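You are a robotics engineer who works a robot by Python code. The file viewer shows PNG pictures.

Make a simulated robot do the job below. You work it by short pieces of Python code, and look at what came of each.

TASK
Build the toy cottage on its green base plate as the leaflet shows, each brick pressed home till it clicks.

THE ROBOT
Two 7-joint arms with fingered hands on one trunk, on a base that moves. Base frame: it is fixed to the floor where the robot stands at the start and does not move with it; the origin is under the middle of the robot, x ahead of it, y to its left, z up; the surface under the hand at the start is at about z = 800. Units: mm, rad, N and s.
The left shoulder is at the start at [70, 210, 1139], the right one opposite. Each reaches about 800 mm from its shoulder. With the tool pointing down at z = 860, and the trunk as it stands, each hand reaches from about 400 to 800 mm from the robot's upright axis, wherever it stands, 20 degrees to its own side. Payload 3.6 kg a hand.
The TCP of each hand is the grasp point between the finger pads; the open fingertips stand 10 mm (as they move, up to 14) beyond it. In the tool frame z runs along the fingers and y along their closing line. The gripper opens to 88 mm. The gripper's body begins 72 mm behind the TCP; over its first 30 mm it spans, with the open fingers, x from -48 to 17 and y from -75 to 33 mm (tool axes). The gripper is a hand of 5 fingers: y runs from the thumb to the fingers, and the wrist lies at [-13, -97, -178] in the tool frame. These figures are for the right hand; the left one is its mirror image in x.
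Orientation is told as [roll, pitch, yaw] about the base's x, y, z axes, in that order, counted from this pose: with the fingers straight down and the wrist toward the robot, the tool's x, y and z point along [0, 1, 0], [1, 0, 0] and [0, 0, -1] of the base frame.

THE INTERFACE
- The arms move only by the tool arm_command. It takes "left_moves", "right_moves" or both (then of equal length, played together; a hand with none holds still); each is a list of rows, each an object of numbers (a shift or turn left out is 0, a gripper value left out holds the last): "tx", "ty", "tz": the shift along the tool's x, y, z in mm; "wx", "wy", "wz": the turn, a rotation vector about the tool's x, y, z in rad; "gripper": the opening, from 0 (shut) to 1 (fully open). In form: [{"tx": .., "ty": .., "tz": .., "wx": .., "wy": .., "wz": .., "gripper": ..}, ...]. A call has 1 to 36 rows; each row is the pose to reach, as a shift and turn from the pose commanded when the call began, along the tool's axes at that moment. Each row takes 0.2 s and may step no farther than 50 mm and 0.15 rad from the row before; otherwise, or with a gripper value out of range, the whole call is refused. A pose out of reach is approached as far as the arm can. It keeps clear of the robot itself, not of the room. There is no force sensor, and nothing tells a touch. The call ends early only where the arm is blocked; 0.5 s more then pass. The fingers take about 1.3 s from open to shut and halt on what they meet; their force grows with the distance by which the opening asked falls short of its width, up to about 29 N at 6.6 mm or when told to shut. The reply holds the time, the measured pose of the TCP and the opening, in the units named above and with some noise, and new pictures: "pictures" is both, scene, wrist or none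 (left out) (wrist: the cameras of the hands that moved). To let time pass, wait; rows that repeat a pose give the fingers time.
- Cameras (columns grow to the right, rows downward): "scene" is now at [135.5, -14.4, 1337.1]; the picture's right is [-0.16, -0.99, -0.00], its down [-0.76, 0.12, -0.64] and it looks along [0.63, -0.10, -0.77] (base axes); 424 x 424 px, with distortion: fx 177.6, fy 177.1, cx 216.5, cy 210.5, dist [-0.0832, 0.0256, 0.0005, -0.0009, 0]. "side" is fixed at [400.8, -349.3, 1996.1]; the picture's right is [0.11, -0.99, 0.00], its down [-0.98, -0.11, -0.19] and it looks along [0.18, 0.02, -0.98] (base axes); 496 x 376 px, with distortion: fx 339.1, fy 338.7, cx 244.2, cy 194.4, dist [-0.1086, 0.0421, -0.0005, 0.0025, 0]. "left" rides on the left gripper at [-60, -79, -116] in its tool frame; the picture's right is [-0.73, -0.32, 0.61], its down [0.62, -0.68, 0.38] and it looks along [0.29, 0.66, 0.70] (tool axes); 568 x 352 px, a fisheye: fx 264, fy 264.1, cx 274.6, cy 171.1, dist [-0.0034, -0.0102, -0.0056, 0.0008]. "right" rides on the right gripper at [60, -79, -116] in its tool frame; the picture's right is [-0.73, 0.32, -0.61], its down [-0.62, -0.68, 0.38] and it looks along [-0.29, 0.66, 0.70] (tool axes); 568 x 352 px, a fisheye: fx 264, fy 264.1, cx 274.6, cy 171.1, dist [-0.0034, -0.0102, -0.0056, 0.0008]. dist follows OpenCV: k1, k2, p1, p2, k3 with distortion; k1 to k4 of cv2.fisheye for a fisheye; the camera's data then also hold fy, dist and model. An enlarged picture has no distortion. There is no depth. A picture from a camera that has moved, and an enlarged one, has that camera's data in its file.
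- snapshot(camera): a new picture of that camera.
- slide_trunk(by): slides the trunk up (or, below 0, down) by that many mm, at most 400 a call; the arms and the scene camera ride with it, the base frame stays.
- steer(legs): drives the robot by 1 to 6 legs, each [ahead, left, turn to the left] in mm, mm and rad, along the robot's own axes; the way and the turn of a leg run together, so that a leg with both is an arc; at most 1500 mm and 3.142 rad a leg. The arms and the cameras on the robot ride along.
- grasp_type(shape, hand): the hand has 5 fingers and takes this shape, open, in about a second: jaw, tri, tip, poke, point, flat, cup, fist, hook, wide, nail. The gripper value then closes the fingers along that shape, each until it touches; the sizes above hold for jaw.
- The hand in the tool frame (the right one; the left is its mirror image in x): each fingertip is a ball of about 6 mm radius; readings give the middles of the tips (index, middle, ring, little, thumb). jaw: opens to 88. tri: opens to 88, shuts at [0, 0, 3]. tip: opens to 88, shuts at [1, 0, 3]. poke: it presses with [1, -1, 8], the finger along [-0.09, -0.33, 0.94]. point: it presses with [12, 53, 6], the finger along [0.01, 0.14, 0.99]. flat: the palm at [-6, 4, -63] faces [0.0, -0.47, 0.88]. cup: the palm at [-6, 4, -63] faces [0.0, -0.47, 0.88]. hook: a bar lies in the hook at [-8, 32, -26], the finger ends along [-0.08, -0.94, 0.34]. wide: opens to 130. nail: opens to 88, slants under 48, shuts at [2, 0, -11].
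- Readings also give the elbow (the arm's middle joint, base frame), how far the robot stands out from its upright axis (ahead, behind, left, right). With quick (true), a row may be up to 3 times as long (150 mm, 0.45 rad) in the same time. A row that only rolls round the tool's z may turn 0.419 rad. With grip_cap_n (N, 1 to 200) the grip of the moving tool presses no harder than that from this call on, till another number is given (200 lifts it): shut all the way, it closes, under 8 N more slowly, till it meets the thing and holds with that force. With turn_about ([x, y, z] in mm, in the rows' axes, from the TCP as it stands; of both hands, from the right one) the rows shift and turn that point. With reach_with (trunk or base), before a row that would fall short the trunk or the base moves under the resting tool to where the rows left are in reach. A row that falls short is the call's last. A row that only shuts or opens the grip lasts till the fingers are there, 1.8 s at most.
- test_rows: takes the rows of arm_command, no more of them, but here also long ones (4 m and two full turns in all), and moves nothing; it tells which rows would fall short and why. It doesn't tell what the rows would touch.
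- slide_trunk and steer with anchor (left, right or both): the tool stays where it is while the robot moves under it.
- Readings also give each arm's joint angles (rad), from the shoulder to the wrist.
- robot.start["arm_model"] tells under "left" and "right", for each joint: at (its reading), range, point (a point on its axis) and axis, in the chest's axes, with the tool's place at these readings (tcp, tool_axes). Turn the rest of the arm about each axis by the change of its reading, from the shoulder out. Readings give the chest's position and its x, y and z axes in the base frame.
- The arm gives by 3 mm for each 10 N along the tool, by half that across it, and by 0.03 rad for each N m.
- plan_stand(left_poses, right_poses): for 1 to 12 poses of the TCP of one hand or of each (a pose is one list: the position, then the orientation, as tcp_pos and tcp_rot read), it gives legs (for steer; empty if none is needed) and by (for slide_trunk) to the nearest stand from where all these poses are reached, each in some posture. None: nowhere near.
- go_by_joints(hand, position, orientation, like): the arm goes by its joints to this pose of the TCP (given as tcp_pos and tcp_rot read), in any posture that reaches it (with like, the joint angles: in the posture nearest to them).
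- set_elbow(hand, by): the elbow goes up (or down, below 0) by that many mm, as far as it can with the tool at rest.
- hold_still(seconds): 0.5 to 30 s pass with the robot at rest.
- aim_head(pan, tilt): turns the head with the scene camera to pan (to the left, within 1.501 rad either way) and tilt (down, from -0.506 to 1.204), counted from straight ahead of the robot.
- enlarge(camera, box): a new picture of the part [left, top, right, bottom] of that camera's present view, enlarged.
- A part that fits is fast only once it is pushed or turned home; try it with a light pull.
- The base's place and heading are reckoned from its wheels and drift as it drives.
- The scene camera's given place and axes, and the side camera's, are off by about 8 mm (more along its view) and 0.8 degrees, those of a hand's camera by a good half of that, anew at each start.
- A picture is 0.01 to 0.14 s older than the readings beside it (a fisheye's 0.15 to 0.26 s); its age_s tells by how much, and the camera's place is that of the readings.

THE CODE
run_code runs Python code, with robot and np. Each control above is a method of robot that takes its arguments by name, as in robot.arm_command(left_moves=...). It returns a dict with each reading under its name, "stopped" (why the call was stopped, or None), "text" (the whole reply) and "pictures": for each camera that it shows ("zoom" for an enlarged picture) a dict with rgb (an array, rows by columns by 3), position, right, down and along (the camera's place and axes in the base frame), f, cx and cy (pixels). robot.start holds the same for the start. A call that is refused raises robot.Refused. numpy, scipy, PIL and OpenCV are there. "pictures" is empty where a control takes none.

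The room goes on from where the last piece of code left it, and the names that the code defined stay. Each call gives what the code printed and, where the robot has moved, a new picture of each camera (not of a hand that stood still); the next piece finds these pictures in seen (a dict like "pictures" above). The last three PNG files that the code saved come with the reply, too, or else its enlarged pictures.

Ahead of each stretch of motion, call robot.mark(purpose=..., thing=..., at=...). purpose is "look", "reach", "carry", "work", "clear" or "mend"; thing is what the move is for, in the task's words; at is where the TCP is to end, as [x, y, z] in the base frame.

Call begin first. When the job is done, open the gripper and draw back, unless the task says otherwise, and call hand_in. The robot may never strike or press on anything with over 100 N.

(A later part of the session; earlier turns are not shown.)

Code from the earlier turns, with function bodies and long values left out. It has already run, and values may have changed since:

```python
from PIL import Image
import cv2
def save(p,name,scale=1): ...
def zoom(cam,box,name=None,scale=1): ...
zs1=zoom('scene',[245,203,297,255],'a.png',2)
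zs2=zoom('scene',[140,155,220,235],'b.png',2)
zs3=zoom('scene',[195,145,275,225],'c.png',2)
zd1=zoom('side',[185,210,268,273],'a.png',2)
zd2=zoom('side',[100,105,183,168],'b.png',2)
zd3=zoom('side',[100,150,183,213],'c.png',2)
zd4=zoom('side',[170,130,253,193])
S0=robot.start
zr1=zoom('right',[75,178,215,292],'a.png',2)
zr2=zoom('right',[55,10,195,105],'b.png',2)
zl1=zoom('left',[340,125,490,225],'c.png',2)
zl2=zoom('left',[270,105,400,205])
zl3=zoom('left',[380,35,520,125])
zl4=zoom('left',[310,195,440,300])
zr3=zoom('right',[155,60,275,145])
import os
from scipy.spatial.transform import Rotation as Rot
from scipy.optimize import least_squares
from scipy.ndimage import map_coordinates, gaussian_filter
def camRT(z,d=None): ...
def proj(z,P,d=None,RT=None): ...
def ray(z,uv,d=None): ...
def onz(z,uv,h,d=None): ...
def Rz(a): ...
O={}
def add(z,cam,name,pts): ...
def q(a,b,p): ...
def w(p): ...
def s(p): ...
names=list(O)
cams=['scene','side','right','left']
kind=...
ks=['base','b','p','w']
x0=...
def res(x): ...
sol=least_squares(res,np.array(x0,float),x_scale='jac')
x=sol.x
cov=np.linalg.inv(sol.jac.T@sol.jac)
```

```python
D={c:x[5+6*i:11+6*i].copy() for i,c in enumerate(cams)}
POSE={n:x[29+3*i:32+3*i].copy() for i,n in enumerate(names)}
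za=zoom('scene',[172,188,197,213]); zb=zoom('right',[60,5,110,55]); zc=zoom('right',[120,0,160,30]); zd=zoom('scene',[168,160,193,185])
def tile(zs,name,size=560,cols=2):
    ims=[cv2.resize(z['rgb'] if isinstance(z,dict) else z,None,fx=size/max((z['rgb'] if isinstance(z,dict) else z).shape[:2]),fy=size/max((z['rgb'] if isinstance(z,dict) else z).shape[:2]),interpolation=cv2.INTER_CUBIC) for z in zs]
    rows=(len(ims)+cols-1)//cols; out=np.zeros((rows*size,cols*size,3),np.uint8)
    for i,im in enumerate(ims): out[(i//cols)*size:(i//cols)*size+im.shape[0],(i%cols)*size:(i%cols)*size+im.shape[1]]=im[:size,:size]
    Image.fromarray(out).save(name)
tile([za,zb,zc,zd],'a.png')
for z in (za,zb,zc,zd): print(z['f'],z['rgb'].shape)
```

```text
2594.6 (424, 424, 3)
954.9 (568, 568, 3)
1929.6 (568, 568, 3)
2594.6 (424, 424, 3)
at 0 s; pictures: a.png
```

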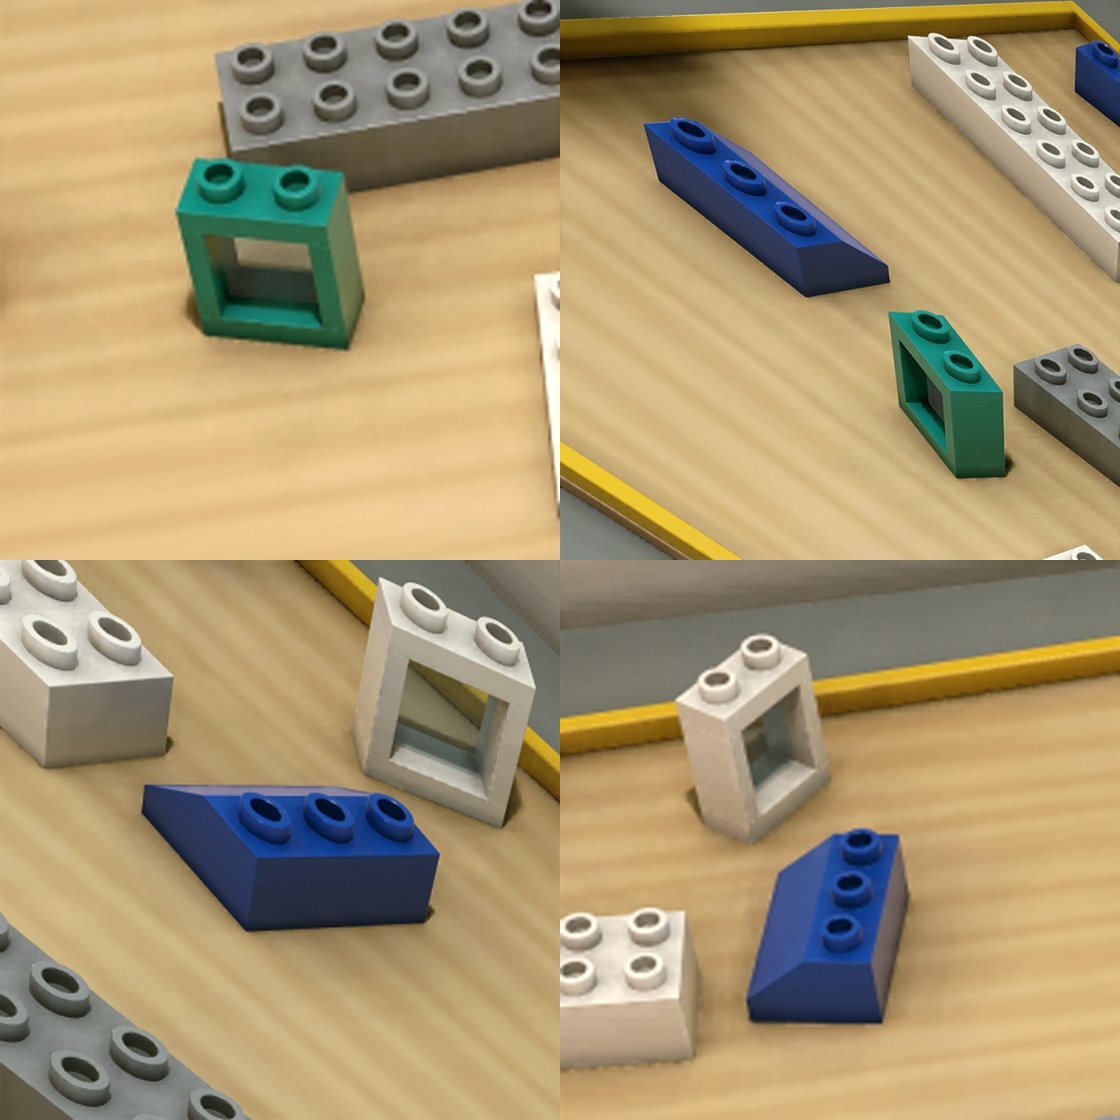

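```python
SH=dict(ro=4.8,ri=2.9,hs=3.5,cl=0.1,lip=4.5,tb=4.0,wf=4.8,wt=6.0,wb=5.0)
DIM=dict(base=(6,8,None),grey=(2,6,19.2),white=(2,6,19.2),plA=(4,3,6.4),plB=(4,3,6.4),door=(1,2,38.4),win1=(1,2,38.4),win2=(1,2,38.4),s1=(2,3,19.2),s2=(2,3,19.2),s3=(2,3,19.2),s4=(2,3,19.2),red=(2,2,19.2),orange=(2,2,19.2))
def is_slope(n): return n[0]=='s'
def is_win(n): return n in('door','win1','win2')
def geom(n,S=None):
    S=S or SH
    nx,ny,H=DIM[n]; H=H or S['tb']; a=nx*8-S['cl']; b=ny*8-S['cl']
    prof=[(-a,0),(a,0),(a,S['lip']),(0,H),(-a,H)] if is_slope(n) else [(-a,0),(a,0),(a,H),(-a,H)]
    E=[];m=len(prof)
    for i in range(m):
        p,q_=prof[i],prof[(i+1)%m]
        E.append(((p[0],-b,p[1]),(p[0],b,p[1]),ny*5))
        for sg in(-1,1): E.append(((p[0],sg*b,p[1]),(q_[0],sg*b,q_[1]),int(max(2,(nx*5 if p[1]==q_[1] else (DIM[n][2] or 4)/3.5)))))
    if is_win(n):
        for sg in(-1,1):
            c=[(sg*a,-b+S['wf'],S['wb']),(sg*a,b-S['wf'],S['wb']),(sg*a,b-S['wf'],H-S['wt']),(sg*a,-b+S['wf'],H-S['wt'])]
            for i in range(4): E.append((c[i],c[(i+1)%4],6))
    pl=[(np.array([0,1.,0]),b),(np.array([0,-1.,0]),b)]
    for i in range(m):
        p,q_=np.array(prof[i],float),np.array(prof[(i+1)%m],float); t=q_-p; nn=np.array([t[1],-t[0]])/np.linalg.norm(t)
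        pl.append((np.array([nn[0],0,nn[1]]),nn@p))
    st=[((i-(nx-1)/2)*16,(j-(ny-1)/2)*16) for i in range(1 if is_slope(n) else nx) for j in range(ny)]
    return E,pl,np.array(st),H
def samples(n,S=None):
    S=S or SH
    E,pl,st,H=geom(n,S); P=[];T=[];K=[]
    for p,q_,k in E:
        p=np.array(p,float);q_=np.array(q_,float); tt=(np.arange(k)+.5)/k
        P.append(p+tt[:,None]*(q_-p)); T.append(np.tile((q_-p)/np.linalg.norm(q_-p),(k,1))); K+= [0]*k
    an=np.arange(12)*np.pi/6; c=np.stack([np.cos(an),np.sin(an),0*an],1); tg=np.stack([-np.sin(an),np.cos(an),0*an],1)
    for s_ in st:
        for r_,h_,k in((S['ro'],H+S['hs'],1),(S['ri'],H+S['hs'],2),(S['ro'],H,3)):
            P.append(np.array([s_[0],s_[1],h_])+r_*c);T.append(tg);K+=[k]*12
    return np.vstack(P),np.vstack(T),np.array(K)
def occluded(Pw,cam,n,R,t):
    E,pl,st,H=geom(n); P=(Pw-t)@R; c=(cam-t)@R; d=c-P; d/=np.linalg.norm(d,axis=1)[:,None]
    lo=np.zeros(len(P));hi=np.full(len(P),1e4)
    for nn,k in pl:
        den=d@nn; num=(k-0.05)-P@nn
        with np.errstate(divide='ignore',invalid='ignore'): s_=num/den
        hi=np.where(den>0,np.minimum(hi,s_),hi); lo=np.where(den<0,np.maximum(lo,s_),lo)
    occ=lo<hi
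    a=(d[:,:2]**2).sum(1)+1e-12
    z0=(H-P[:,2])/d[:,2]; z1=(H+SH['hs']-0.05-P[:,2])/d[:,2]; zl=np.maximum(np.minimum(z0,z1),0); zh=np.maximum(z0,z1)
    for s_ in st:
        o=P[:,:2]-s_; b=(o*d[:,:2]).sum(1); cc=(o**2).sum(1)-(SH['ro']-.05)**2; disc=b*b-a*cc; sq=np.sqrt(np.maximum(disc,0))
        occ|=(disc>0)&(np.maximum((-b-sq)/a,zl)<np.minimum((-b+sq)/a,zh))
    return occ
def prep(z):
    if '_g' not in z:
        im=np.sqrt(z['rgb'].astype(np.float32)/255)*255; z['_g']=np.stack([gaussian_filter(im[...,i],0.7) for i in range(3)],-1)
    return z['_g']
def measure(z,RT,n,R,t,k=4,others=(),kinds=(0,1,2,3),thr=2.0,mask=None):
    P,T,K=samples(n); Pw=P@R.T+t; Tw=T@R.T
    ok=~occluded(Pw,RT[1],n,R,t)&np.isin(K,kinds)
    for (m,R2,t2) in others:
        if np.linalg.norm(t2-t)<160: ok&=~occluded(Pw,RT[1],m,R2,t2)
    ok&=((Pw-RT[1])@RT[0])[:,2]>10
    uv=proj(z,Pw,RT=RT); tv=proj(z,Pw+.1*Tw,RT=RT)-uv; L=np.linalg.norm(tv,axis=1); nv=np.stack([-tv[:,1],tv[:,0]],1)/(L[:,None]+1e-12)
    h,w_=z['rgb'].shape[:2]; ok&=(uv[:,0]>k+2)&(uv[:,0]<w_-k-3)&(uv[:,1]>k+2)&(uv[:,1]<h-k-3)
    if mask is not None: ok&=mask(uv,Pw)
    idx=np.where(ok)[0]
    if len(idx)==0: return idx,np.zeros((0,2)),np.zeros((0,2)),np.zeros(0)
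    g=prep(z); ss=np.arange(-k-1,k+1.01,.25); pts=uv[idx,None,:]+ss[None,:,None]*nv[idx,None,:]
    pr=np.stack([map_coordinates(g[...,c],[pts[...,1],pts[...,0]],order=1,mode='nearest') for c in range(3)],-1)
    G=np.linalg.norm(pr[:,4:]-pr[:,:-4],axis=-1); s2=ss[2:-2]
    pk=np.zeros_like(G,bool); pk[:,1:-1]=(G[:,1:-1]>=G[:,:-2])&(G[:,1:-1]>G[:,2:])
    sc=np.where(pk,np.sqrt(G)*np.exp(-.5*(s2/(0.8*k))**2),0); j=sc.argmax(1); ar=np.arange(len(idx)); good=(sc[ar,j]>0)&(G[ar,j]>thr)
    j=np.clip(j,1,G.shape[1]-2); a,b,c=G[ar,j-1],G[ar,j],G[ar,j+1]; off=s2[j]+.25*np.clip(.5*(a-c)/(a-2*b+c-1e-9),-1,1)
    m=uv[idx]+off[:,None]*nv[idx]; wt=np.minimum(1,b/12)
    return idx[good],m[good],nv[idx][good],wt[good]
def overlay(z,RT,objs,scale=2,col=(255,0,255)):
    im=cv2.resize(z['rgb'],None,fx=scale,fy=scale,interpolation=cv2.INTER_CUBIC)
    for n,R,t in objs:
        P,T,K=samples(n); Pw=P@R.T+t; ok=((Pw-RT[1])@RT[0])[:,2]>10
        for m,R2,t2 in objs:
            if np.linalg.norm(t2-t)<160: ok&=~occluded(Pw,RT[1],m,R2,t2)
        for u,v in proj(z,Pw[ok],RT=RT):
            if abs(u)<5000 and abs(v)<5000: cv2.circle(im,(int(round(((u+.5)*scale-.5)*16)),int(round(((v+.5)*scale-.5)*16))),18,col,-1,cv2.LINE_AA,4)
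    return im
ZT=dict(table=x[1]-7.5,tray=x[2]-22.7)
def obj(n): p=POSE[n]; return (n,Rz(p[2]),np.array([p[0],p[1],ZT['table' if n=='base' else 'tray']]))
VIEWS=[(zs1,'scene'),(zs2,'scene'),(zs3,'scene'),(za,'scene'),(zd,'scene'),(zd1,'side'),(zd2,'side'),(zd3,'side'),(zd4,'side'),(zr1,'right'),(zr2,'right'),(zr3,'right'),(zb,'right'),(zc,'right'),(zl1,'left'),(zl2,'left'),(zl3,'left'),(zl4,'left')]
objs=[obj(n) for n in names]
tile([overlay(z,camRT(z,D[c]),objs) for z,c in [(za,'scene'),(zc,'right'),(zs1,'scene'),(zl3,'left')]],'a.png',700)
```

```text
at 0 s; pictures: a.png
```

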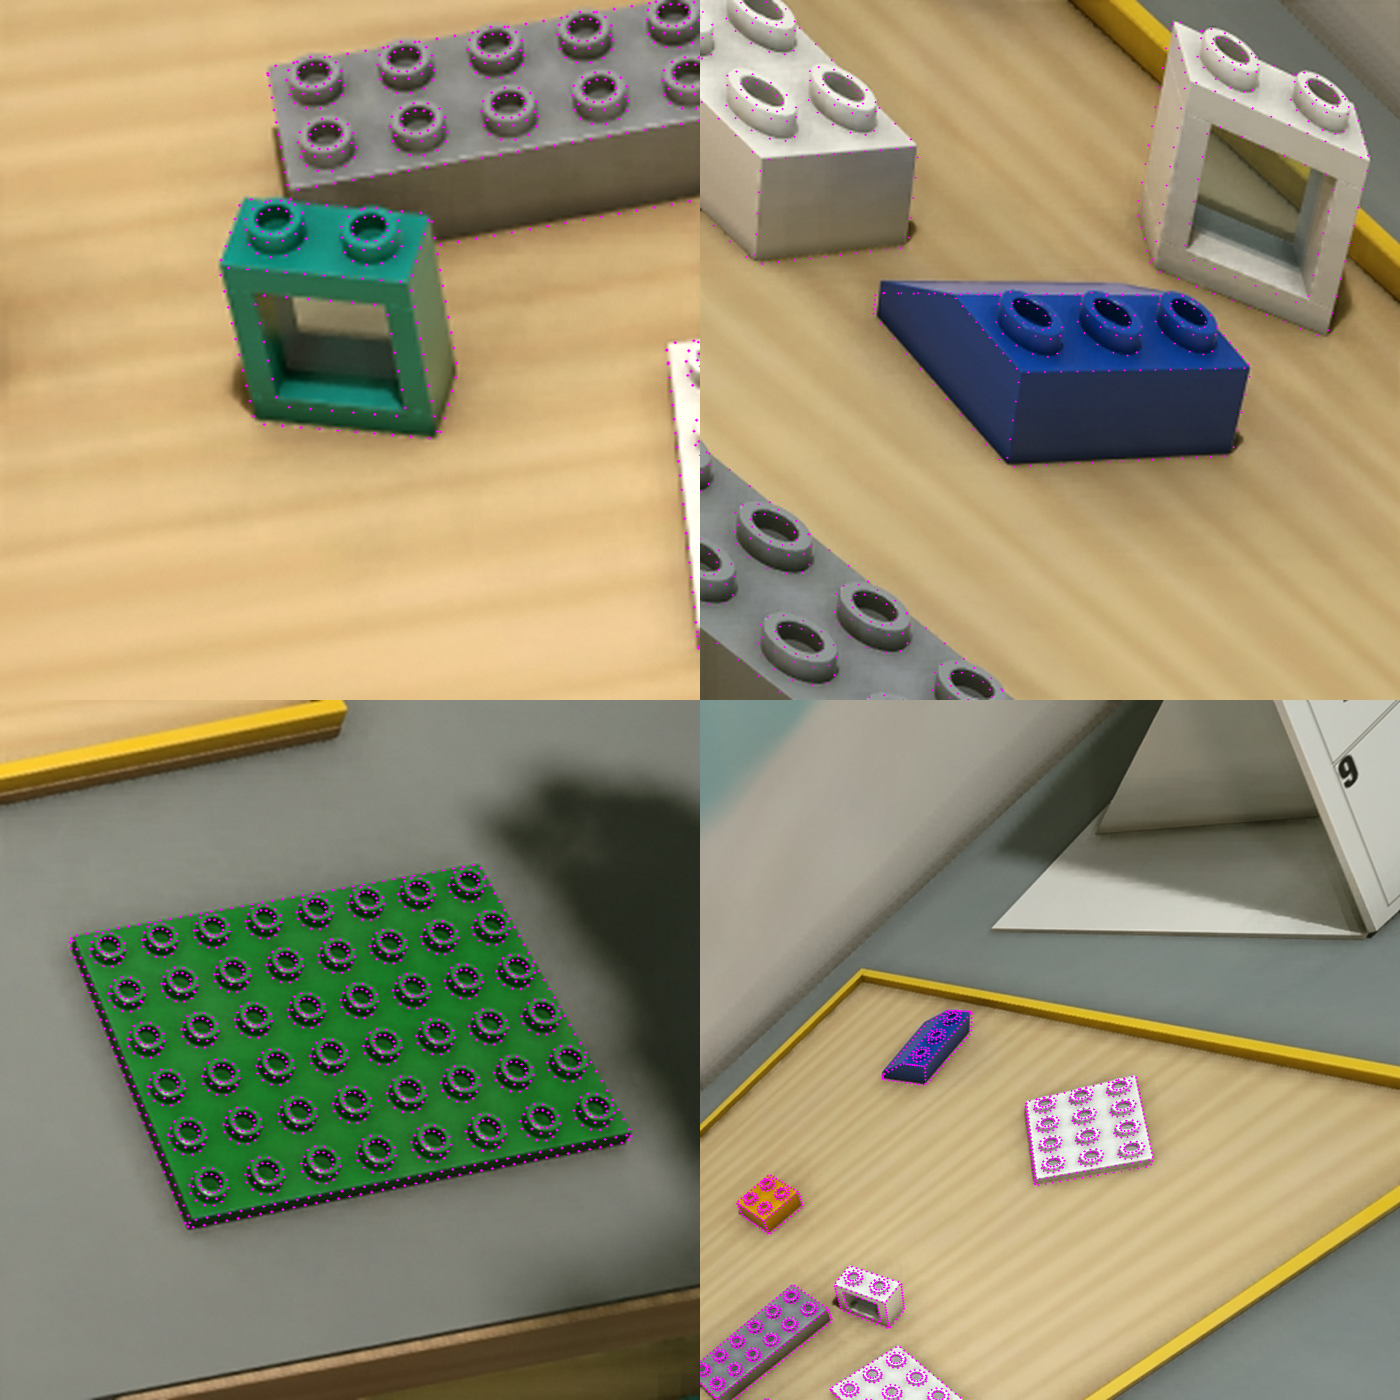

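```python
import time
sk=list(SH)
def pack():
    return np.concatenate([[ZT['table'],ZT['tray']],[SH[k] for k in sk]]+[D[c] for c in cams]+[POSE[n] for n in names])
def unpack(v):
    ZT['table'],ZT['tray']=v[:2]
    for i,k in enumerate(sk): SH[k]=v[2+i]
    o=2+len(sk)
    for i,c in enumerate(cams): D[c]=v[o+6*i:o+6*i+6].copy()
    o+=24
    for i,n in enumerate(names): POSE[n]=v[o+3*i:o+3*i+3].copy()
t0=time.time()
for k in (4,2.5):
    objs=[obj(n) for n in names]; M=[]
    for z,c in VIEWS:
        RT=camRT(z,D[c])
        for n,R,t in objs:
            mask=(lambda uv,Pw: uv[:,0]<235) if z is zd1 else None
            idx,m,nv,wt=measure(z,RT,n,R,t,k,[o for o in objs if o[0]!=n],mask=mask)
            if len(idx)>15: M.append((z,c,n,idx,m,nv,wt))
    def f(v):
        unpack(v); Pw={}
        for n in names:
            _,R,t=obj(n); Pw[n]=samples(n)[0]@R.T+t
        r=[];cache={}
        for z,c,n,idx,m,nv,wt in M:
            if id(z) not in cache: cache[id(z)]=camRT(z,D[c])
            r.append(((proj(z,Pw[n][idx],RT=cache[id(z)])-m)*nv).sum(1)*wt/0.6)
        r=np.concatenate(r); r=np.sign(r)*np.sqrt(np.log1p(r*r))
        pr=[np.concatenate([D[c][:3]/(5*kk),D[c][3:]/(0.009*kk)]) for c,kk in zip(cams,(1,1,.55,.55))]
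        return np.concatenate([r]+pr)
    sol=least_squares(f,pack(),x_scale='jac',max_nfev=8); unpack(sol.x)
    print(k,len(sol.fun),np.sqrt(np.mean(sol.fun**2)),time.time()-t0)
print({k:round(v,2) for k,v in SH.items()},ZT)
for c in cams: print(c,D[c][:3],np.degrees(D[c][3:]))
for n in names: print(n,POSE[n][:2],np.degrees(POSE[n][2]).round(1))
```

```text
4 25331 0.8904100137697666 21.334473848342896
2.5 25457 0.7389003664372992 36.6143901348114
{'ro': np.float64(4.54), 'ri': np.float64(2.9), 'hs': np.float64(4.09), 'cl': np.float64(0.3), 'lip': np.float64(7.05), 'tb': np.float64(5.7), 'wf': np.float64(4.7), 'wt': np.float64(6.12), 'wb': np.float64(6.06)} {'table': np.float64(797.3949673033736), 'tray': np.float64(802.6839000670029)}
scene [  0.72  -3.28 -12.17] [-0.    0.3   0.28]
side [-0.9  -2.78  0.21] [-0.07 -0.02  0.29]
right [-3.87 -0.03  0.54] [-0.3   0.15 -0.48]
left [ 1.67 -3.46  0.82] [-0.26 -0.04 -0.01]
base [ 457.75 -275.23] 2.6
grey [691.07  -6.01] 4.4
white [783.21 127.43] -3.2
plA [604.38 -43.6 ] -1.3
plB [ 684.68 -233.35] -39.6
door [639.17  33.15] -17.2
win1 [668.52 -77.02] -72.2
win2 [859.63  60.95] 48.9
s1 [662.87 118.87] 1.6
s2 [865.14 152.41] 12.9
s3 [796.39  47.37] 79.2
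s4 [ 812.56 -243.25] 14.9
red [565.12 154.9 ] -48.4
orange [787.54 -89.56] 3.3
at 0 s; pictures: none, as the robot has not moved
```

```python
R0=np.array([[0,1,0],[1,0,0],[0,0,-1.]]).T
def RfromRPY(r): return Rot.from_euler('xyz',r).as_matrix()@R0
def RPY(R): return Rot.from_matrix(R@R0.T).as_euler('xyz')
ze=zoom('side',[40,215,400,376],'a.png',2); zf=zoom('scene',[80,230,400,400],'b.png',2)
print({k:v for k,v in ze.items() if k not in('rgb',)})
for nm,p in [('door',[639,33,845,0,0,-.3]),('win1',[668,-77,845,0,0,1.88]),('win2',[860,61,845,0,0,.85]),('white',[783,127,825,0,0,0]),('s2',[860,152,825,0,0,1.8]),('s4',[812,-243,820,0,0,.26]),('plB',[685,-233,815,0,0,-.69])]:
    for hand in('right','left'):
        r=robot.plan_stand(**{hand+'_poses':[p,[434,-276,850,0,0,0.045]]}); print(nm,hand,r['text'])
```

```text
{'position': array([ 400.8, -349.3, 1996.1]), 'right': array([ 0.11, -0.99,  0.  ]), 'down': array([-0.98, -0.11, -0.19]), 'along': array([ 0.18,  0.02, -0.98]), 'f': 441.8, 'cx': 284.1, 'cy': 102.0, 'age_s': 0.032}
door right legs: [[75.0, 75.0, 0.0]]
by: 0.0
door left legs: [[75.0, -150.0, 0.0]]
by: 0.0
win1 right legs: [[75.0, 75.0, 0.0], [0.0, 0.0, 0.524]]
by: -100.0
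win1 left legs: [[75.0, -150.0, 0.0], [0.0, 0.0, -0.524]]
by: -100.0
win2 right legs: [[75.0, 0.0, 0.0], [0.0, 0.0, 1.047]]
by: -100.0
win2 left legs: [[75.0, 0.0, 0.0], [0.0, 0.0, -1.047]]
by: -100.0
white right legs: [[75.0, 150.0, 0.0], [0.0, 0.0, 0.524]]
by: 0.0
white left legs: [[75.0, 0.0, 0.0], [0.0, 0.0, -0.524]]
by: 0.0
s2 right legs: None
by: None
s2 left legs: None
by: None
s4 right legs: [[75.0, 0.0, 0.0], [0.0, 0.0, 1.047]]
by: -100.0
s4 left legs: [[75.0, -75.0, 0.0], [0.0, 0.0, -1.047]]
by: -100.0
plB right legs: [[75.0, 75.0, 0.0]]
by: 0.0
plB left legs: [[75.0, -75.0, 0.0], [0.0, 0.0, -0.524]]
by: 0.0
at 0 s; pictures: scene, side, a.png, b.png
```

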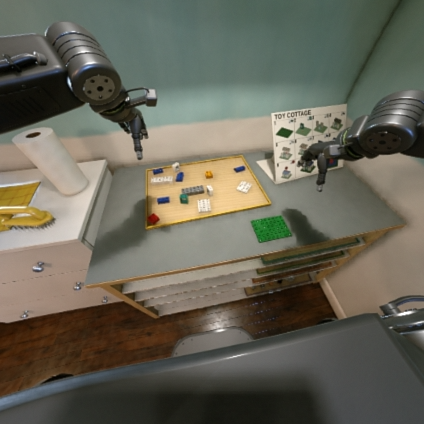

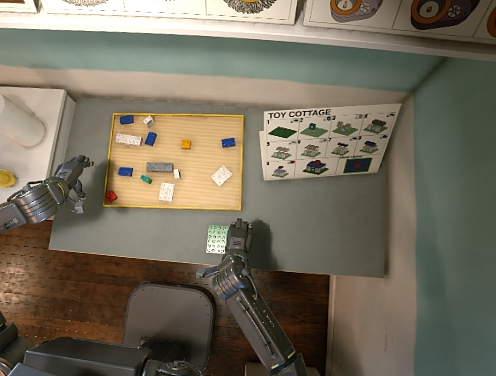

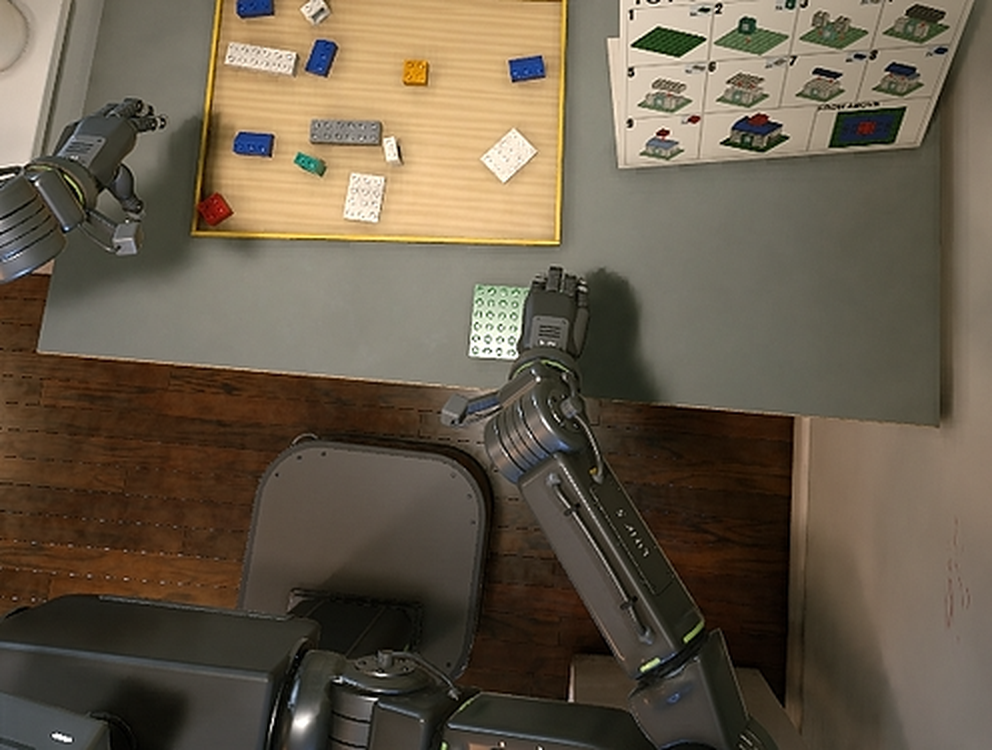

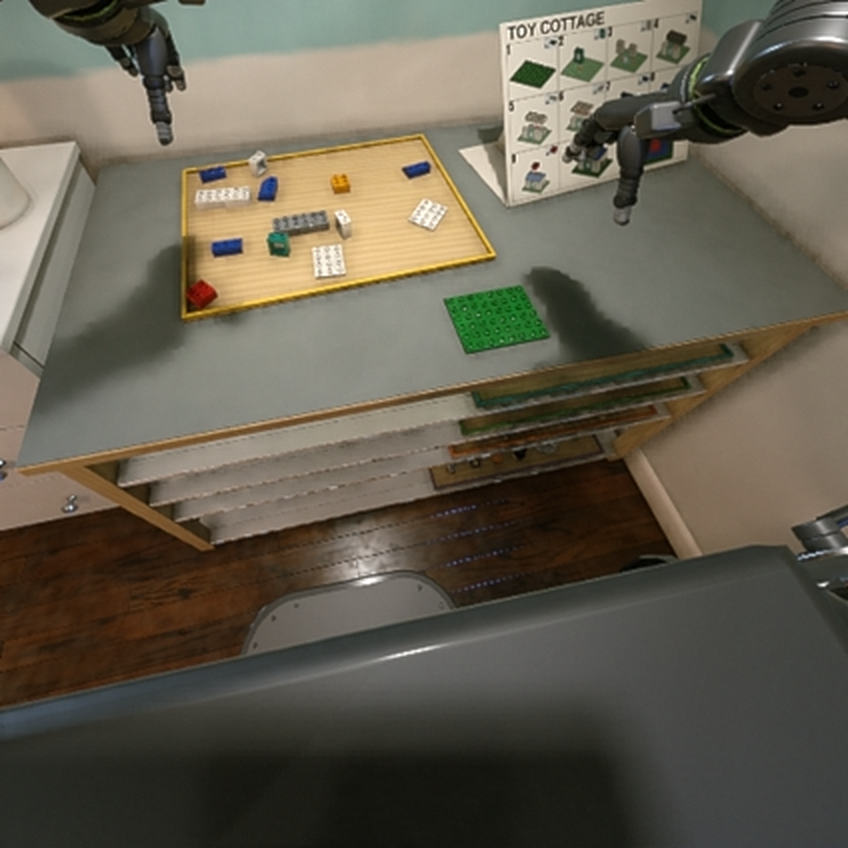

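```python
def h2(u,v): return ((u-.5)/2,(v-.5)/2)
def tri2(obs):
    A=np.zeros((3,3));b=np.zeros(3)
    for z,c,uv in obs:
        t,v=ray(z,uv,D[c]); Mx=np.eye(3)-np.outer(v,v); A+=Mx;b+=Mx@t
    return np.linalg.solve(A,b)
print('desk corners',onz(ze,h2(38,351),798,D['side']),onz(ze,h2(940,425),798,D['side']),onz(zf,h2(20,468),798,D['scene']),onz(zf,h2(846,312),798,D['scene']))
print('legs',onz(zf,h2(213,548),0,D['scene']),onz(zf,h2(612,460),0,D['scene']),onz(zf,h2(625,456),0,D['scene']))
for hh in (200,250,300,350):
    print(hh,[onz(ze,h2(*p),hh,D['side'])[:2] for p in [(310,440),(430,450),(486,510),(252,500)]],[onz(zf,h2(*p),hh,D['scene'])[:2] for p in [(300,591),(400,572)]])
print('tray',[onz(ze,h2(*p),812,D['side'])[:2] for p in [(191,236),(560,244)]], onz(zd2,h2(162,102),812,D['side']),onz(zd2,h2(185,120),812,D['side']),onz(zd2,h2(985,140),812,D['side']),onz(zd3,h2(57,645),812,D['side']),onz(zd3,h2(985,672),812,D['side']))
print('tray corner top',tri2([(zs2,'scene',h2(70,157)),(zd2,'side',h2(162,102))]),tri2([(zs2,'scene',h2(68,766)),(zd3,'side',h2(35,662))]))
print('leaflet',onz(ze,h2(618,168),798,D['side']),onz(ze,h2(922,147),798,D['side']), 'wall',onz(zf,h2(440,124),798,D['scene']))
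AM=S0['arm_model']
def fk(hand,qv):
    m=AM[hand]; R=np.eye(3);t=np.zeros(3); pts=[];axs=[]
    for i in range(7):
        p=np.array(m['point'][i]);a=np.array(m['axis'][i]); a=a/np.linalg.norm(a); pts.append(R@p+t);axs.append(R@a)
        Ri=Rot.from_rotvec(a*(qv[i]-m['at'][i])).as_matrix(); t=R@(p-Ri@p)+t; R=R@Ri
    return R@np.array(m['tcp'])+t,R@np.array(m['tool_axes']).T,np.array(pts),np.array(axs)
for hnd in('right','left'):
    p,R,pts,axs=fk(hnd,AM[hnd]['at']); print(hnd,np.linalg.norm(pts[3]-pts[1]),np.linalg.norm(pts[5]-pts[3]),(pts[5]-p)@R,(pts[6]-p)@R)
```

```text
desk corners [351.91 362.67 798.  ] [ 386.13 -840.66  798.  ] [349.54 357.93 798.  ] [ 380.48 -804.17  798.  ]
legs [369.98 334.89   0.  ] [ 400.33 -814.7     0.  ] [ 404.42 -858.69    0.  ]
200 [array([214.28, 146.26]), array([221.02, -91.48]), array([ 121.11, -215.1 ]), array([ 90.16, 240.23])] [array([223.86,  97.78]), array([ 221.13, -119.  ])]
250 [array([219.54, 132.5 ]), array([226.1 , -98.62]), array([ 128.97, -218.8 ]), array([ 98.88, 223.85])] [array([219.78,  92.91]), array([ 217.17, -114.44])]
300 [array([224.81, 118.74]), array([ 231.17, -105.76]), array([ 136.83, -222.5 ]), array([107.6 , 207.48])] [array([215.71,  88.03]), array([ 213.21, -109.88])]
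350 [array([230.07, 104.98]), array([ 236.25, -112.91]), array([ 144.69, -226.2 ]), array([116.32, 191.1 ])] [array([211.63,  83.15]), array([ 209.26, -105.32])]
tray [array([526.04, 181.67]), array([ 569.23, -316.8 ])] [884.41 209.69 812.  ] [879.04 201.08 812.  ] [900.31 -59.86 812.  ] [533.45 175.27 812.  ] [ 555.96 -109.25  812.  ]
tray corner top [884.83 210.28 811.06] [527.03 179.09 817.26]
leaflet [ 685.91 -384.88  798.  ] [ 761.67 -803.93  798.  ] wall [ 978.57 -342.01  798.  ]
right 308.21450322786563 292.6934744745773 [ -12.63  -96.85 -177.75] [ -12.6   -63.81 -133.83]
left 308.09837714600184 292.65876033360075 [  12.58  -96.87 -177.79] [  12.57  -63.79 -133.9 ]
at 0 s; pictures: none, as the robot has not moved
```

```python
def rotm(a,th):
    K=np.array([[0,-a[2],a[1]],[a[2],0,-a[0]],[-a[1],a[0],0]]); return np.eye(3)+np.sin(th)*K+(1-np.cos(th))*K@K
class Arm:
    def __init__(s,h):
        m=AM[h]; s.P=np.array(m['point']); s.A=np.array(m['axis']); s.A/=np.linalg.norm(s.A,axis=1)[:,None]; s.q0=np.array(m['at']); s.rg=np.array(m['range']); s.t=np.array(m['tcp']); s.R=np.array(m['tool_axes']).T
        s.sh=s.P[1]; s.l1=np.linalg.norm(s.P[3]-s.P[1]); s.l2=np.linalg.norm(s.P[5]-s.P[3]); s.w=(s.P[5]-s.t)@s.R; s.a7=s.A[6]@s.R
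ARM={h:Arm(h) for h in('left','right')}
def quick(hand,p,R,st):
    # geometric reach test: returns (margin, best elbow); st=(x,y,heading,chest z)
    A=ARM[hand]; Rb=Rz(st[2]); w=(p+R@A.w-[st[0],st[1],st[3]])@Rb; a7=(R@A.a7)@Rb
    d=w-A.sh; L=np.linalg.norm(d)
    if L>598 or L<200: return (-abs(L-598)/100-.01 if L>598 else -1),None
    u=d/L; c=(A.l1**2-A.l2**2+L*L)/(2*L); r=np.sqrt(A.l1**2-c*c); e1=np.cross(u,[0,0,1]); e1/=np.linalg.norm(e1); e2=np.cross(e1,u)
    an=np.linspace(-np.pi,np.pi,48); el=A.sh+c*u+r*(np.cos(an)[:,None]*e2+np.sin(an)[:,None]*e1)
    fa=(w-el)/A.l2; m6=1.414-np.arccos(fa@a7); ua=(el-A.sh)/A.l1; sg=1 if hand=='left' else -1
    q2=np.arccos(-ua[:,2]*0+np.clip(sg*ua[:,1],-1,1))  # angle from the outward axis
    m2=(np.pi/2+0.0)-q2+0.1; mz=(el[:,2]+st[3]-900)/200
    m=np.minimum(np.minimum(m6,m2),np.minimum(mz,(598-L)/100)); i=m.argmax()
    return m[i],Rb@el[i]+[st[0],st[1],st[3]]
def TP(x_,y_,z_,yaw,tilt=0): return np.array([x_,y_,z_],float),Rz(np.radians(yaw))@R0@rotm([0,1,0],np.radians(tilt))
def poses():
    L={}
    for n,z_,yw in [('door',840,-17),('win1',840,-72),('win1b',840,108),('win2',840,49),('grey',816,94),('white',816,87),('plA',812,-1),('plB',812,-40),('s1',812,2),('s2',816,103),('s3',816,-11),('s4',830,-75),('red',818,42)]:
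        p=POSE[n.replace('1b','1')]; L[n]=TP(p[0],p[1],z_,yw)
    L['front']=TP(434,-276,840,2.6); L['ends']=TP(474,-275,820,92.6); L['roof']=TP(440,-290,880,92.6); L['top']=TP(458,-250,890,2.6)
    return L
L=poses(); out=[]
for th in range(0,91,10):
    t_=np.radians(th); ext=(135*(abs(np.cos(t_))+abs(np.sin(t_)))+100); bx=365-ext-20
    for by in range(-150,201,25):
        for hz in (1040,1090,1140,1190,1240):
            m={k:quick('right',*v,(bx,by,t_,hz))[0] for k,v in L.items()}; m['win1']=max(m['win1'],m.pop('win1b'))
            k=min(m,key=m.get); out.append((round(m[k],2),th,round(bx),by,hz,k))
for th in range(0,91,10): print(sorted([o for o in out if o[1]==th],reverse=True)[:3])
```

```text
code13:16: RuntimeWarning: invalid value encountered in arccos
  fa=(w-el)/A.l2; m6=1.414-np.arccos(fa@a7); ua=(el-A.sh)/A.l1; sg=1 if hand=='left' else -1
[(np.float64(-1.33), 0, 110, 175, 1040, 's2'), (np.float64(-1.36), 0, 110, 150, 1040, 's2'), (np.float64(-1.38), 0, 110, 175, 1090, 's2')]
[(np.float64(-1.15), 10, 89, 200, 1040, 's2'), (np.float64(-1.17), 10, 89, 175, 1040, 's2'), (np.float64(-1.2), 10, 89, 200, 1090, 's2')]
[(np.float64(-0.98), 20, 72, 200, 1040, 's2'), (np.float64(-1.0), 20, 72, 175, 1040, 's2'), (np.float64(-1.02), 20, 72, 150, 1040, 's2')]
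[(np.float64(-0.8), 30, 61, 200, 1040, 's2'), (np.float64(-0.81), 30, 61, 175, 1040, 's2'), (np.float64(-0.83), 30, 61, 150, 1040, 's2')]
[(np.float64(-0.63), 40, 55, 200, 1040, 's2'), (np.float64(-0.63), 40, 55, 175, 1040, 's2'), (np.float64(-0.64), 40, 55, 150, 1040, 's2')]
[(np.float64(-0.45), 50, 55, 150, 1040, 's2'), (np.float64(-0.46), 50, 55, 175, 1040, 's2'), (np.float64(-0.46), 50, 55, 125, 1040, 's2')]
[(np.float64(-0.28), 60, 61, 100, 1040, 's2'), (np.float64(-0.29), 60, 61, 125, 1040, 's2'), (np.float64(-0.29), 60, 61, 75, 1040, 's2')]
[(np.float64(-0.13), 70, 72, 50, 1040, 's2'), (np.float64(-0.14), 70, 72, 75, 1040, 'roof'), (np.float64(-0.14), 70, 72, 25, 1040, 's2')]
[(np.float64(-0.03), 80, 89, -50, 1040, 's2'), (np.float64(-0.04), 80, 89, 25, 1090, 's2'), (np.float64(-0.04), 80, 89, 0, 1090, 's2')]
[(np.float64(0.09), 90, 110, -50, 1090, 's2'), (np.float64(0.06), 90, 110, -75, 1090, 's2'), (np.float64(0.05), 90, 110, -75, 1040, 'roof')]
at 0 s; pictures: none, as the robot has not moved
```

```python
import warnings; warnings.filterwarnings('ignore')
def job(n,z_,yaw,place,tilts,hand,st):
    best=(-9,0)
    for tl in tilts:
        m=min(quick(hand,*TP(POSE[n][0],POSE[n][1],z_,yaw,tl),st)[0],quick(hand,*TP(*place,tl),st)[0])
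        m=min(m,.25)-abs(tl)*1e-3
        if m>best[0]: best=(round(float(m),2),tl)
    return best
T3=(0,-10,10); T5=(0,-10,10,-20,20)
J={'door':[(840,-17,(434,-276,842,2.6),(0,))],
 'win1':[(840,-72,(434,-244,842,2.6),(0,)),(840,108,(434,-244,842,2.6),(0,))],
 'win2':[(840,49,(434,-308,842,2.6),T3)],
 'grey':[(816,94,(474,-275,818,92.6),T3)],
 'white':[(816,87,(474,-275,838,92.6),T3),(816,-3,(474,-275,838,2.6),(0,))],
 'plA':[(812,-1,(458,-251,850,2.6),(0,))],'plB':[(812,-40,(458,-299,850,2.6),(0,))],
 's2':[(816,103,(468,-251,864,92.6),T5)],'s1':[(812,2,(474,-299,858,2.6),(0,))],
 's3':[(816,-11,(448,-251,864,92.6),T3)],'s4':[(830,-75,(448,-299,875,92.6),T3)],
 'red':[(818,42,(458,-275,882,2.6),(0,))]}
out=[]
for th in (20,30,40,50,60,70,80,90):
    t_=np.radians(th); ext=(135*(abs(np.cos(t_))+abs(np.sin(t_)))+100); bx=365-ext-20
    best=[]
    for by in range(-100,176,25):
        for hz in (1060,1140,1220):
            m={n:max(job(n,a,b,c,d,'right',(bx,by,t_,hz)) for a,b,c,d in v) for n,v in J.items()}
            best.append((min(v[0] for v in m.values()),th,round(bx),by,hz,m))
    best.sort(key=lambda b:-b[0]); print(best[0])
```

```text
(-0.43, 20, 72, 175, 1060, {'door': (0.25, 0), 'win1': (0.25, 0), 'win2': (0.2, -10), 'grey': (0.23, -10), 'white': (0.25, 0), 'plA': (0.25, 0), 'plB': (0.25, 0), 's2': (-0.43, -20), 's1': (0.25, 0), 's3': (0.24, -10), 's4': (-0.0, 0), 'red': (0.25, 0)})
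(-0.25, 30, 61, 175, 1060, {'door': (0.25, 0), 'win1': (0.25, 0), 'win2': (0.24, -10), 'grey': (0.17, -10), 'white': (0.25, 0), 'plA': (0.25, 0), 'plB': (0.25, 0), 's2': (-0.25, -20), 's1': (0.25, 0), 's3': (0.17, -10), 's4': (-0.06, 0), 'red': (0.25, 0)})
(-0.08, 40, 55, 150, 1060, {'door': (0.25, 0), 'win1': (0.25, 0), 'win2': (0.25, 0), 'grey': (0.16, -10), 'white': (0.25, 0), 'plA': (0.25, 0), 'plB': (0.25, 0), 's2': (-0.08, -20), 's1': (0.25, 0), 's3': (0.16, -10), 's4': (0.01, -10), 'red': (0.25, 0)})
(0.08, 50, 55, 75, 1060, {'door': (0.25, 0), 'win1': (0.25, 0), 'win2': (0.25, 0), 'grey': (0.24, -10), 'white': (0.25, 0), 'plA': (0.25, 0), 'plB': (0.25, 0), 's2': (0.08, -20), 's1': (0.25, 0), 's3': (0.24, -10), 's4': (0.13, -10), 'red': (0.25, 0)})
(0.2, 60, 61, 0, 1060, {'door': (0.25, 0), 'win1': (0.25, 0), 'win2': (0.25, 0), 'grey': (0.25, 0), 'white': (0.25, 0), 'plA': (0.25, 0), 'plB': (0.25, 0), 's2': (0.2, -20), 's1': (0.25, 0), 's3': (0.25, 0), 's4': (0.23, -10), 'red': (0.25, 0)})
(0.23, 70, 72, -50, 1060, {'door': (0.25, 0), 'win1': (0.25, 0), 'win2': (0.25, 0), 'grey': (0.25, 0), 'white': (0.25, 0), 'plA': (0.25, 0), 'plB': (0.25, 0), 's2': (0.23, -20), 's1': (0.25, 0), 's3': (0.25, 0), 's4': (0.24, -10), 'red': (0.25, 0)})
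(0.23, 80, 89, -100, 1140, {'door': (0.25, 0), 'win1': (0.25, 0), 'win2': (0.25, 0), 'grey': (0.25, 0), 'white': (0.25, 0), 'plA': (0.25, 0), 'plB': (0.25, 0), 's2': (0.23, -20), 's1': (0.25, 0), 's3': (0.25, 0), 's4': (0.25, 0), 'red': (0.25, 0)})
(0.24, 90, 110, -75, 1140, {'door': (0.25, 0), 'win1': (0.25, 0), 'win2': (0.25, 0), 'grey': (0.25, 0), 'white': (0.25, 0), 'plA': (0.25, 0), 'plB': (0.25, 0), 's2': (0.24, -10), 's1': (0.25, 0), 's3': (0.25, 0), 's4': (0.25, 0), 'red': (0.25, 0)})
at 0 s; pictures: none, as the robot has not moved
```

```python
def state(r,h='right'):
    return np.array(r[h+'_tcp_pos']),RfromRPY(r[h+'_tcp_rot'])
r=robot.snapshot(camera='right'); print(r['text'][:900]); print(r.keys())
p,R=state(S0); z=S0['pictures']['right']; Rc,tc=camRT(z); print((tc-p)@R); print(np.round(R.T@Rc,4).tolist())
zt=zoom('right',[205,255,295,345]); zi=zoom('right',[265,120,355,210])
def drawtips(z,p,R,tips,d,scale=2):
    im=cv2.resize(z['rgb'],None,fx=scale,fy=scale,interpolation=cv2.INTER_CUBIC); RT=camRT(z,d)
    for tp in tips:
        c=p+R@tp; v=c-RT[1]; v/=np.linalg.norm(v); e1=np.cross(v,[0,0,1]); e1/=np.linalg.norm(e1); e2=np.cross(v,e1); an=np.arange(24)*np.pi/12
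        for u,v_ in proj(z,c+6*(np.cos(an)[:,None]*e1+np.sin(an)[:,None]*e2),RT=RT):
            if abs(u)<4000 and abs(v_)<4000: cv2.circle(im,(int((u+.5)*scale),int((v_+.5)*scale)),2,(255,255,0),-1)
    return im
tips=np.array(S0['right_fingertips'])
tile([drawtips(zz,p,R,tips,D['right']) for zz in(zt,zi)],'a.png',700)
zg=zoom('side',[150,280,380,376],'b.png',2)
```

```text
taken
dict_keys(['stopped', 'text', 'taken', 'pictures'])
[  60.54  -79.   -117.38]
[[-0.7249, -0.6255, -0.2885], [0.323, -0.6787, 0.6596], [-0.6084, 0.385, 0.694]]
at 0 s; pictures: a.png, b.png
```

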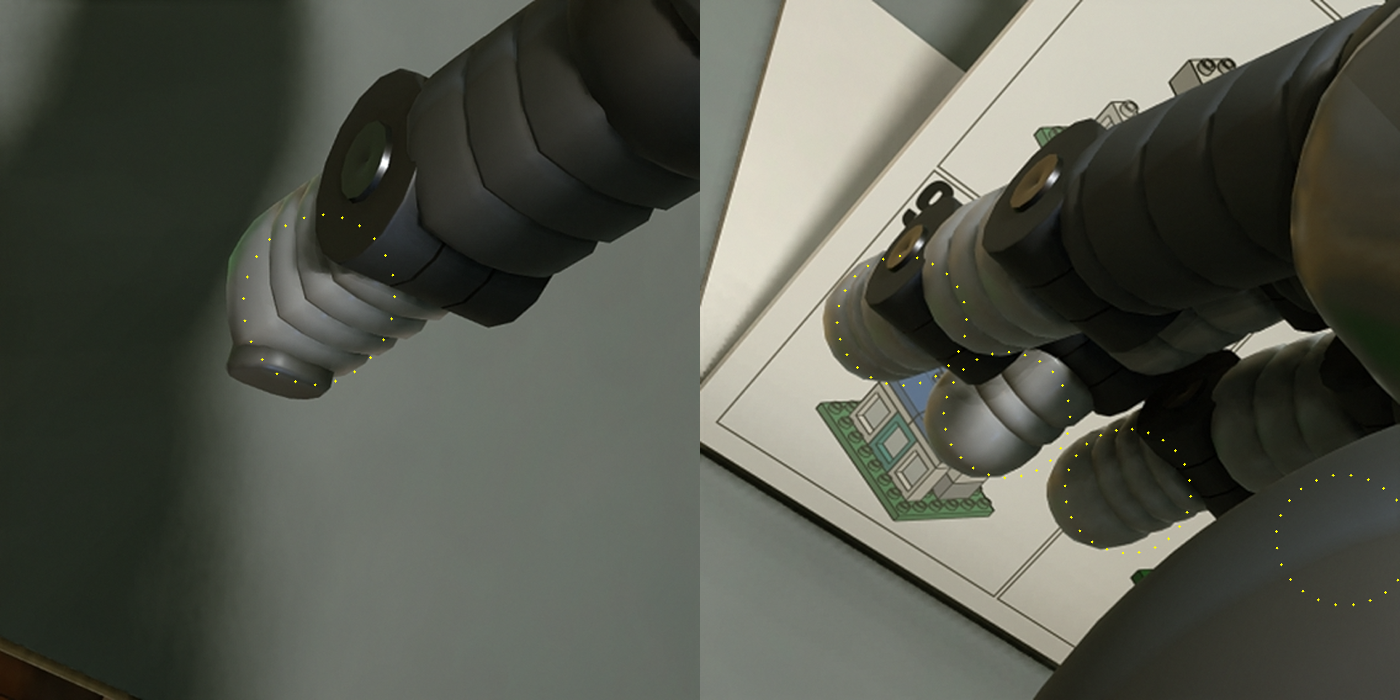

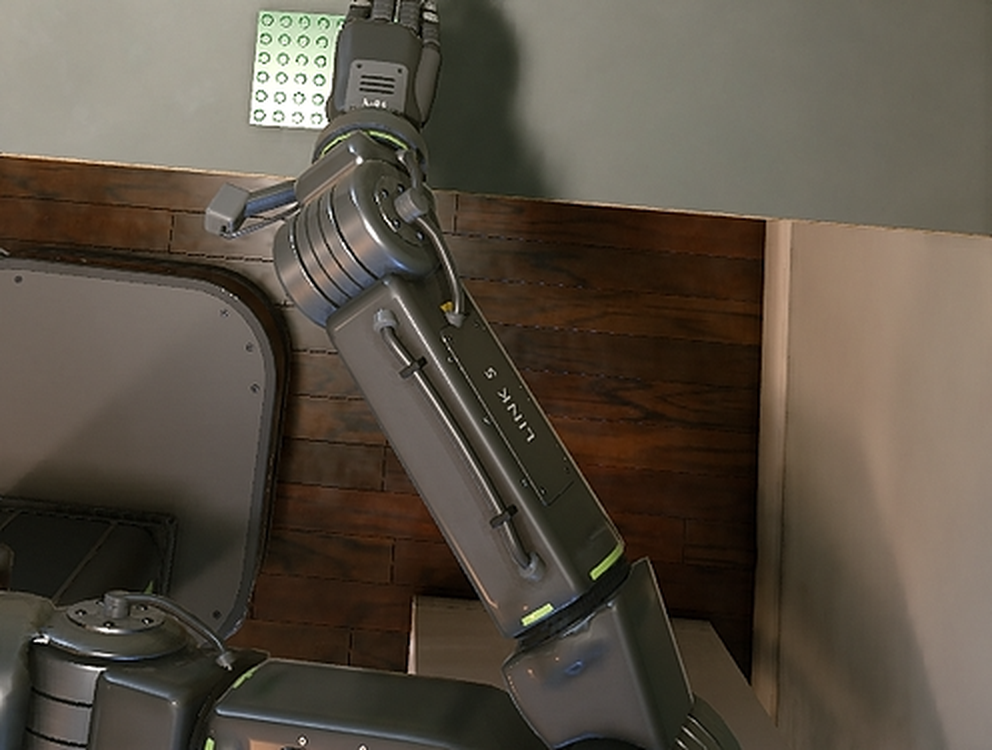

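```python
LAST={}
def rep(r,h='right',full=False):
    LAST['r']=r
    print('t',r['clock'],'stop',r['stopped'],'pos',r[h+'_tcp_pos'],'rot',np.degrees(r[h+'_tcp_rot']).round(2),'open',r[h+'_opening'])
    if full: print(' tips',r[h+'_fingertips'],'\n q',r[h+'_joint angles'],'elbow',r[h+'_elbow'],'base',r['robot x, y, heading'],'chest',r['chest position'])
    first=r['text'].split('clock:')[0].strip()
    if first: print(' >',first[:400])
    return r
robot.mark(purpose='reach',thing='teal door brick',at=[639,33,838])
r=rep(robot.steer(legs=[[90,60,0]]),full=True)
r=rep(robot.grasp_type(shape='tri',hand='right'),full=True)
```

```text
t 1.9 stop None pos [531.2, -256.0, 1061.1] rot [ 0.11  0.11 -0.23] open 87.5
 tips [[5.4, 49.1, 2.3], [-9.2, 50.1, 3.0], [-23.2, 50.6, 0.1], [-36.3, 47.9, -15.8], [0.3, -50.0, 1.2]] 
 q [-0.024, 1.995, 0.178, 2.238, 1.515, -0.949, 0.867] elbow [188.6, -426.8, 1270.6] base [87.6, 59.6, -0.004] chest [90.2, 59.8, 1139.3]
t 2.8 stop None pos [532.5, -254.9, 1058.8] rot [ 0.11  0.11 -0.23] open 86.0
 tips [[7.2, 49.1, 2.4], [-6.7, 50.2, 2.5], [-21.7, -6.0, -42.7], [-31.0, -7.8, -46.1], [0.3, -50.0, 1.2]] 
 q [-0.026, 1.997, 0.178, 2.236, 1.515, -0.949, 0.867] elbow [188.6, -426.8, 1270.6] base [87.6, 59.6, -0.004] chest [91.6, 60.8, 1138.5]
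at 3 s; pictures: scene, right, left, side
```

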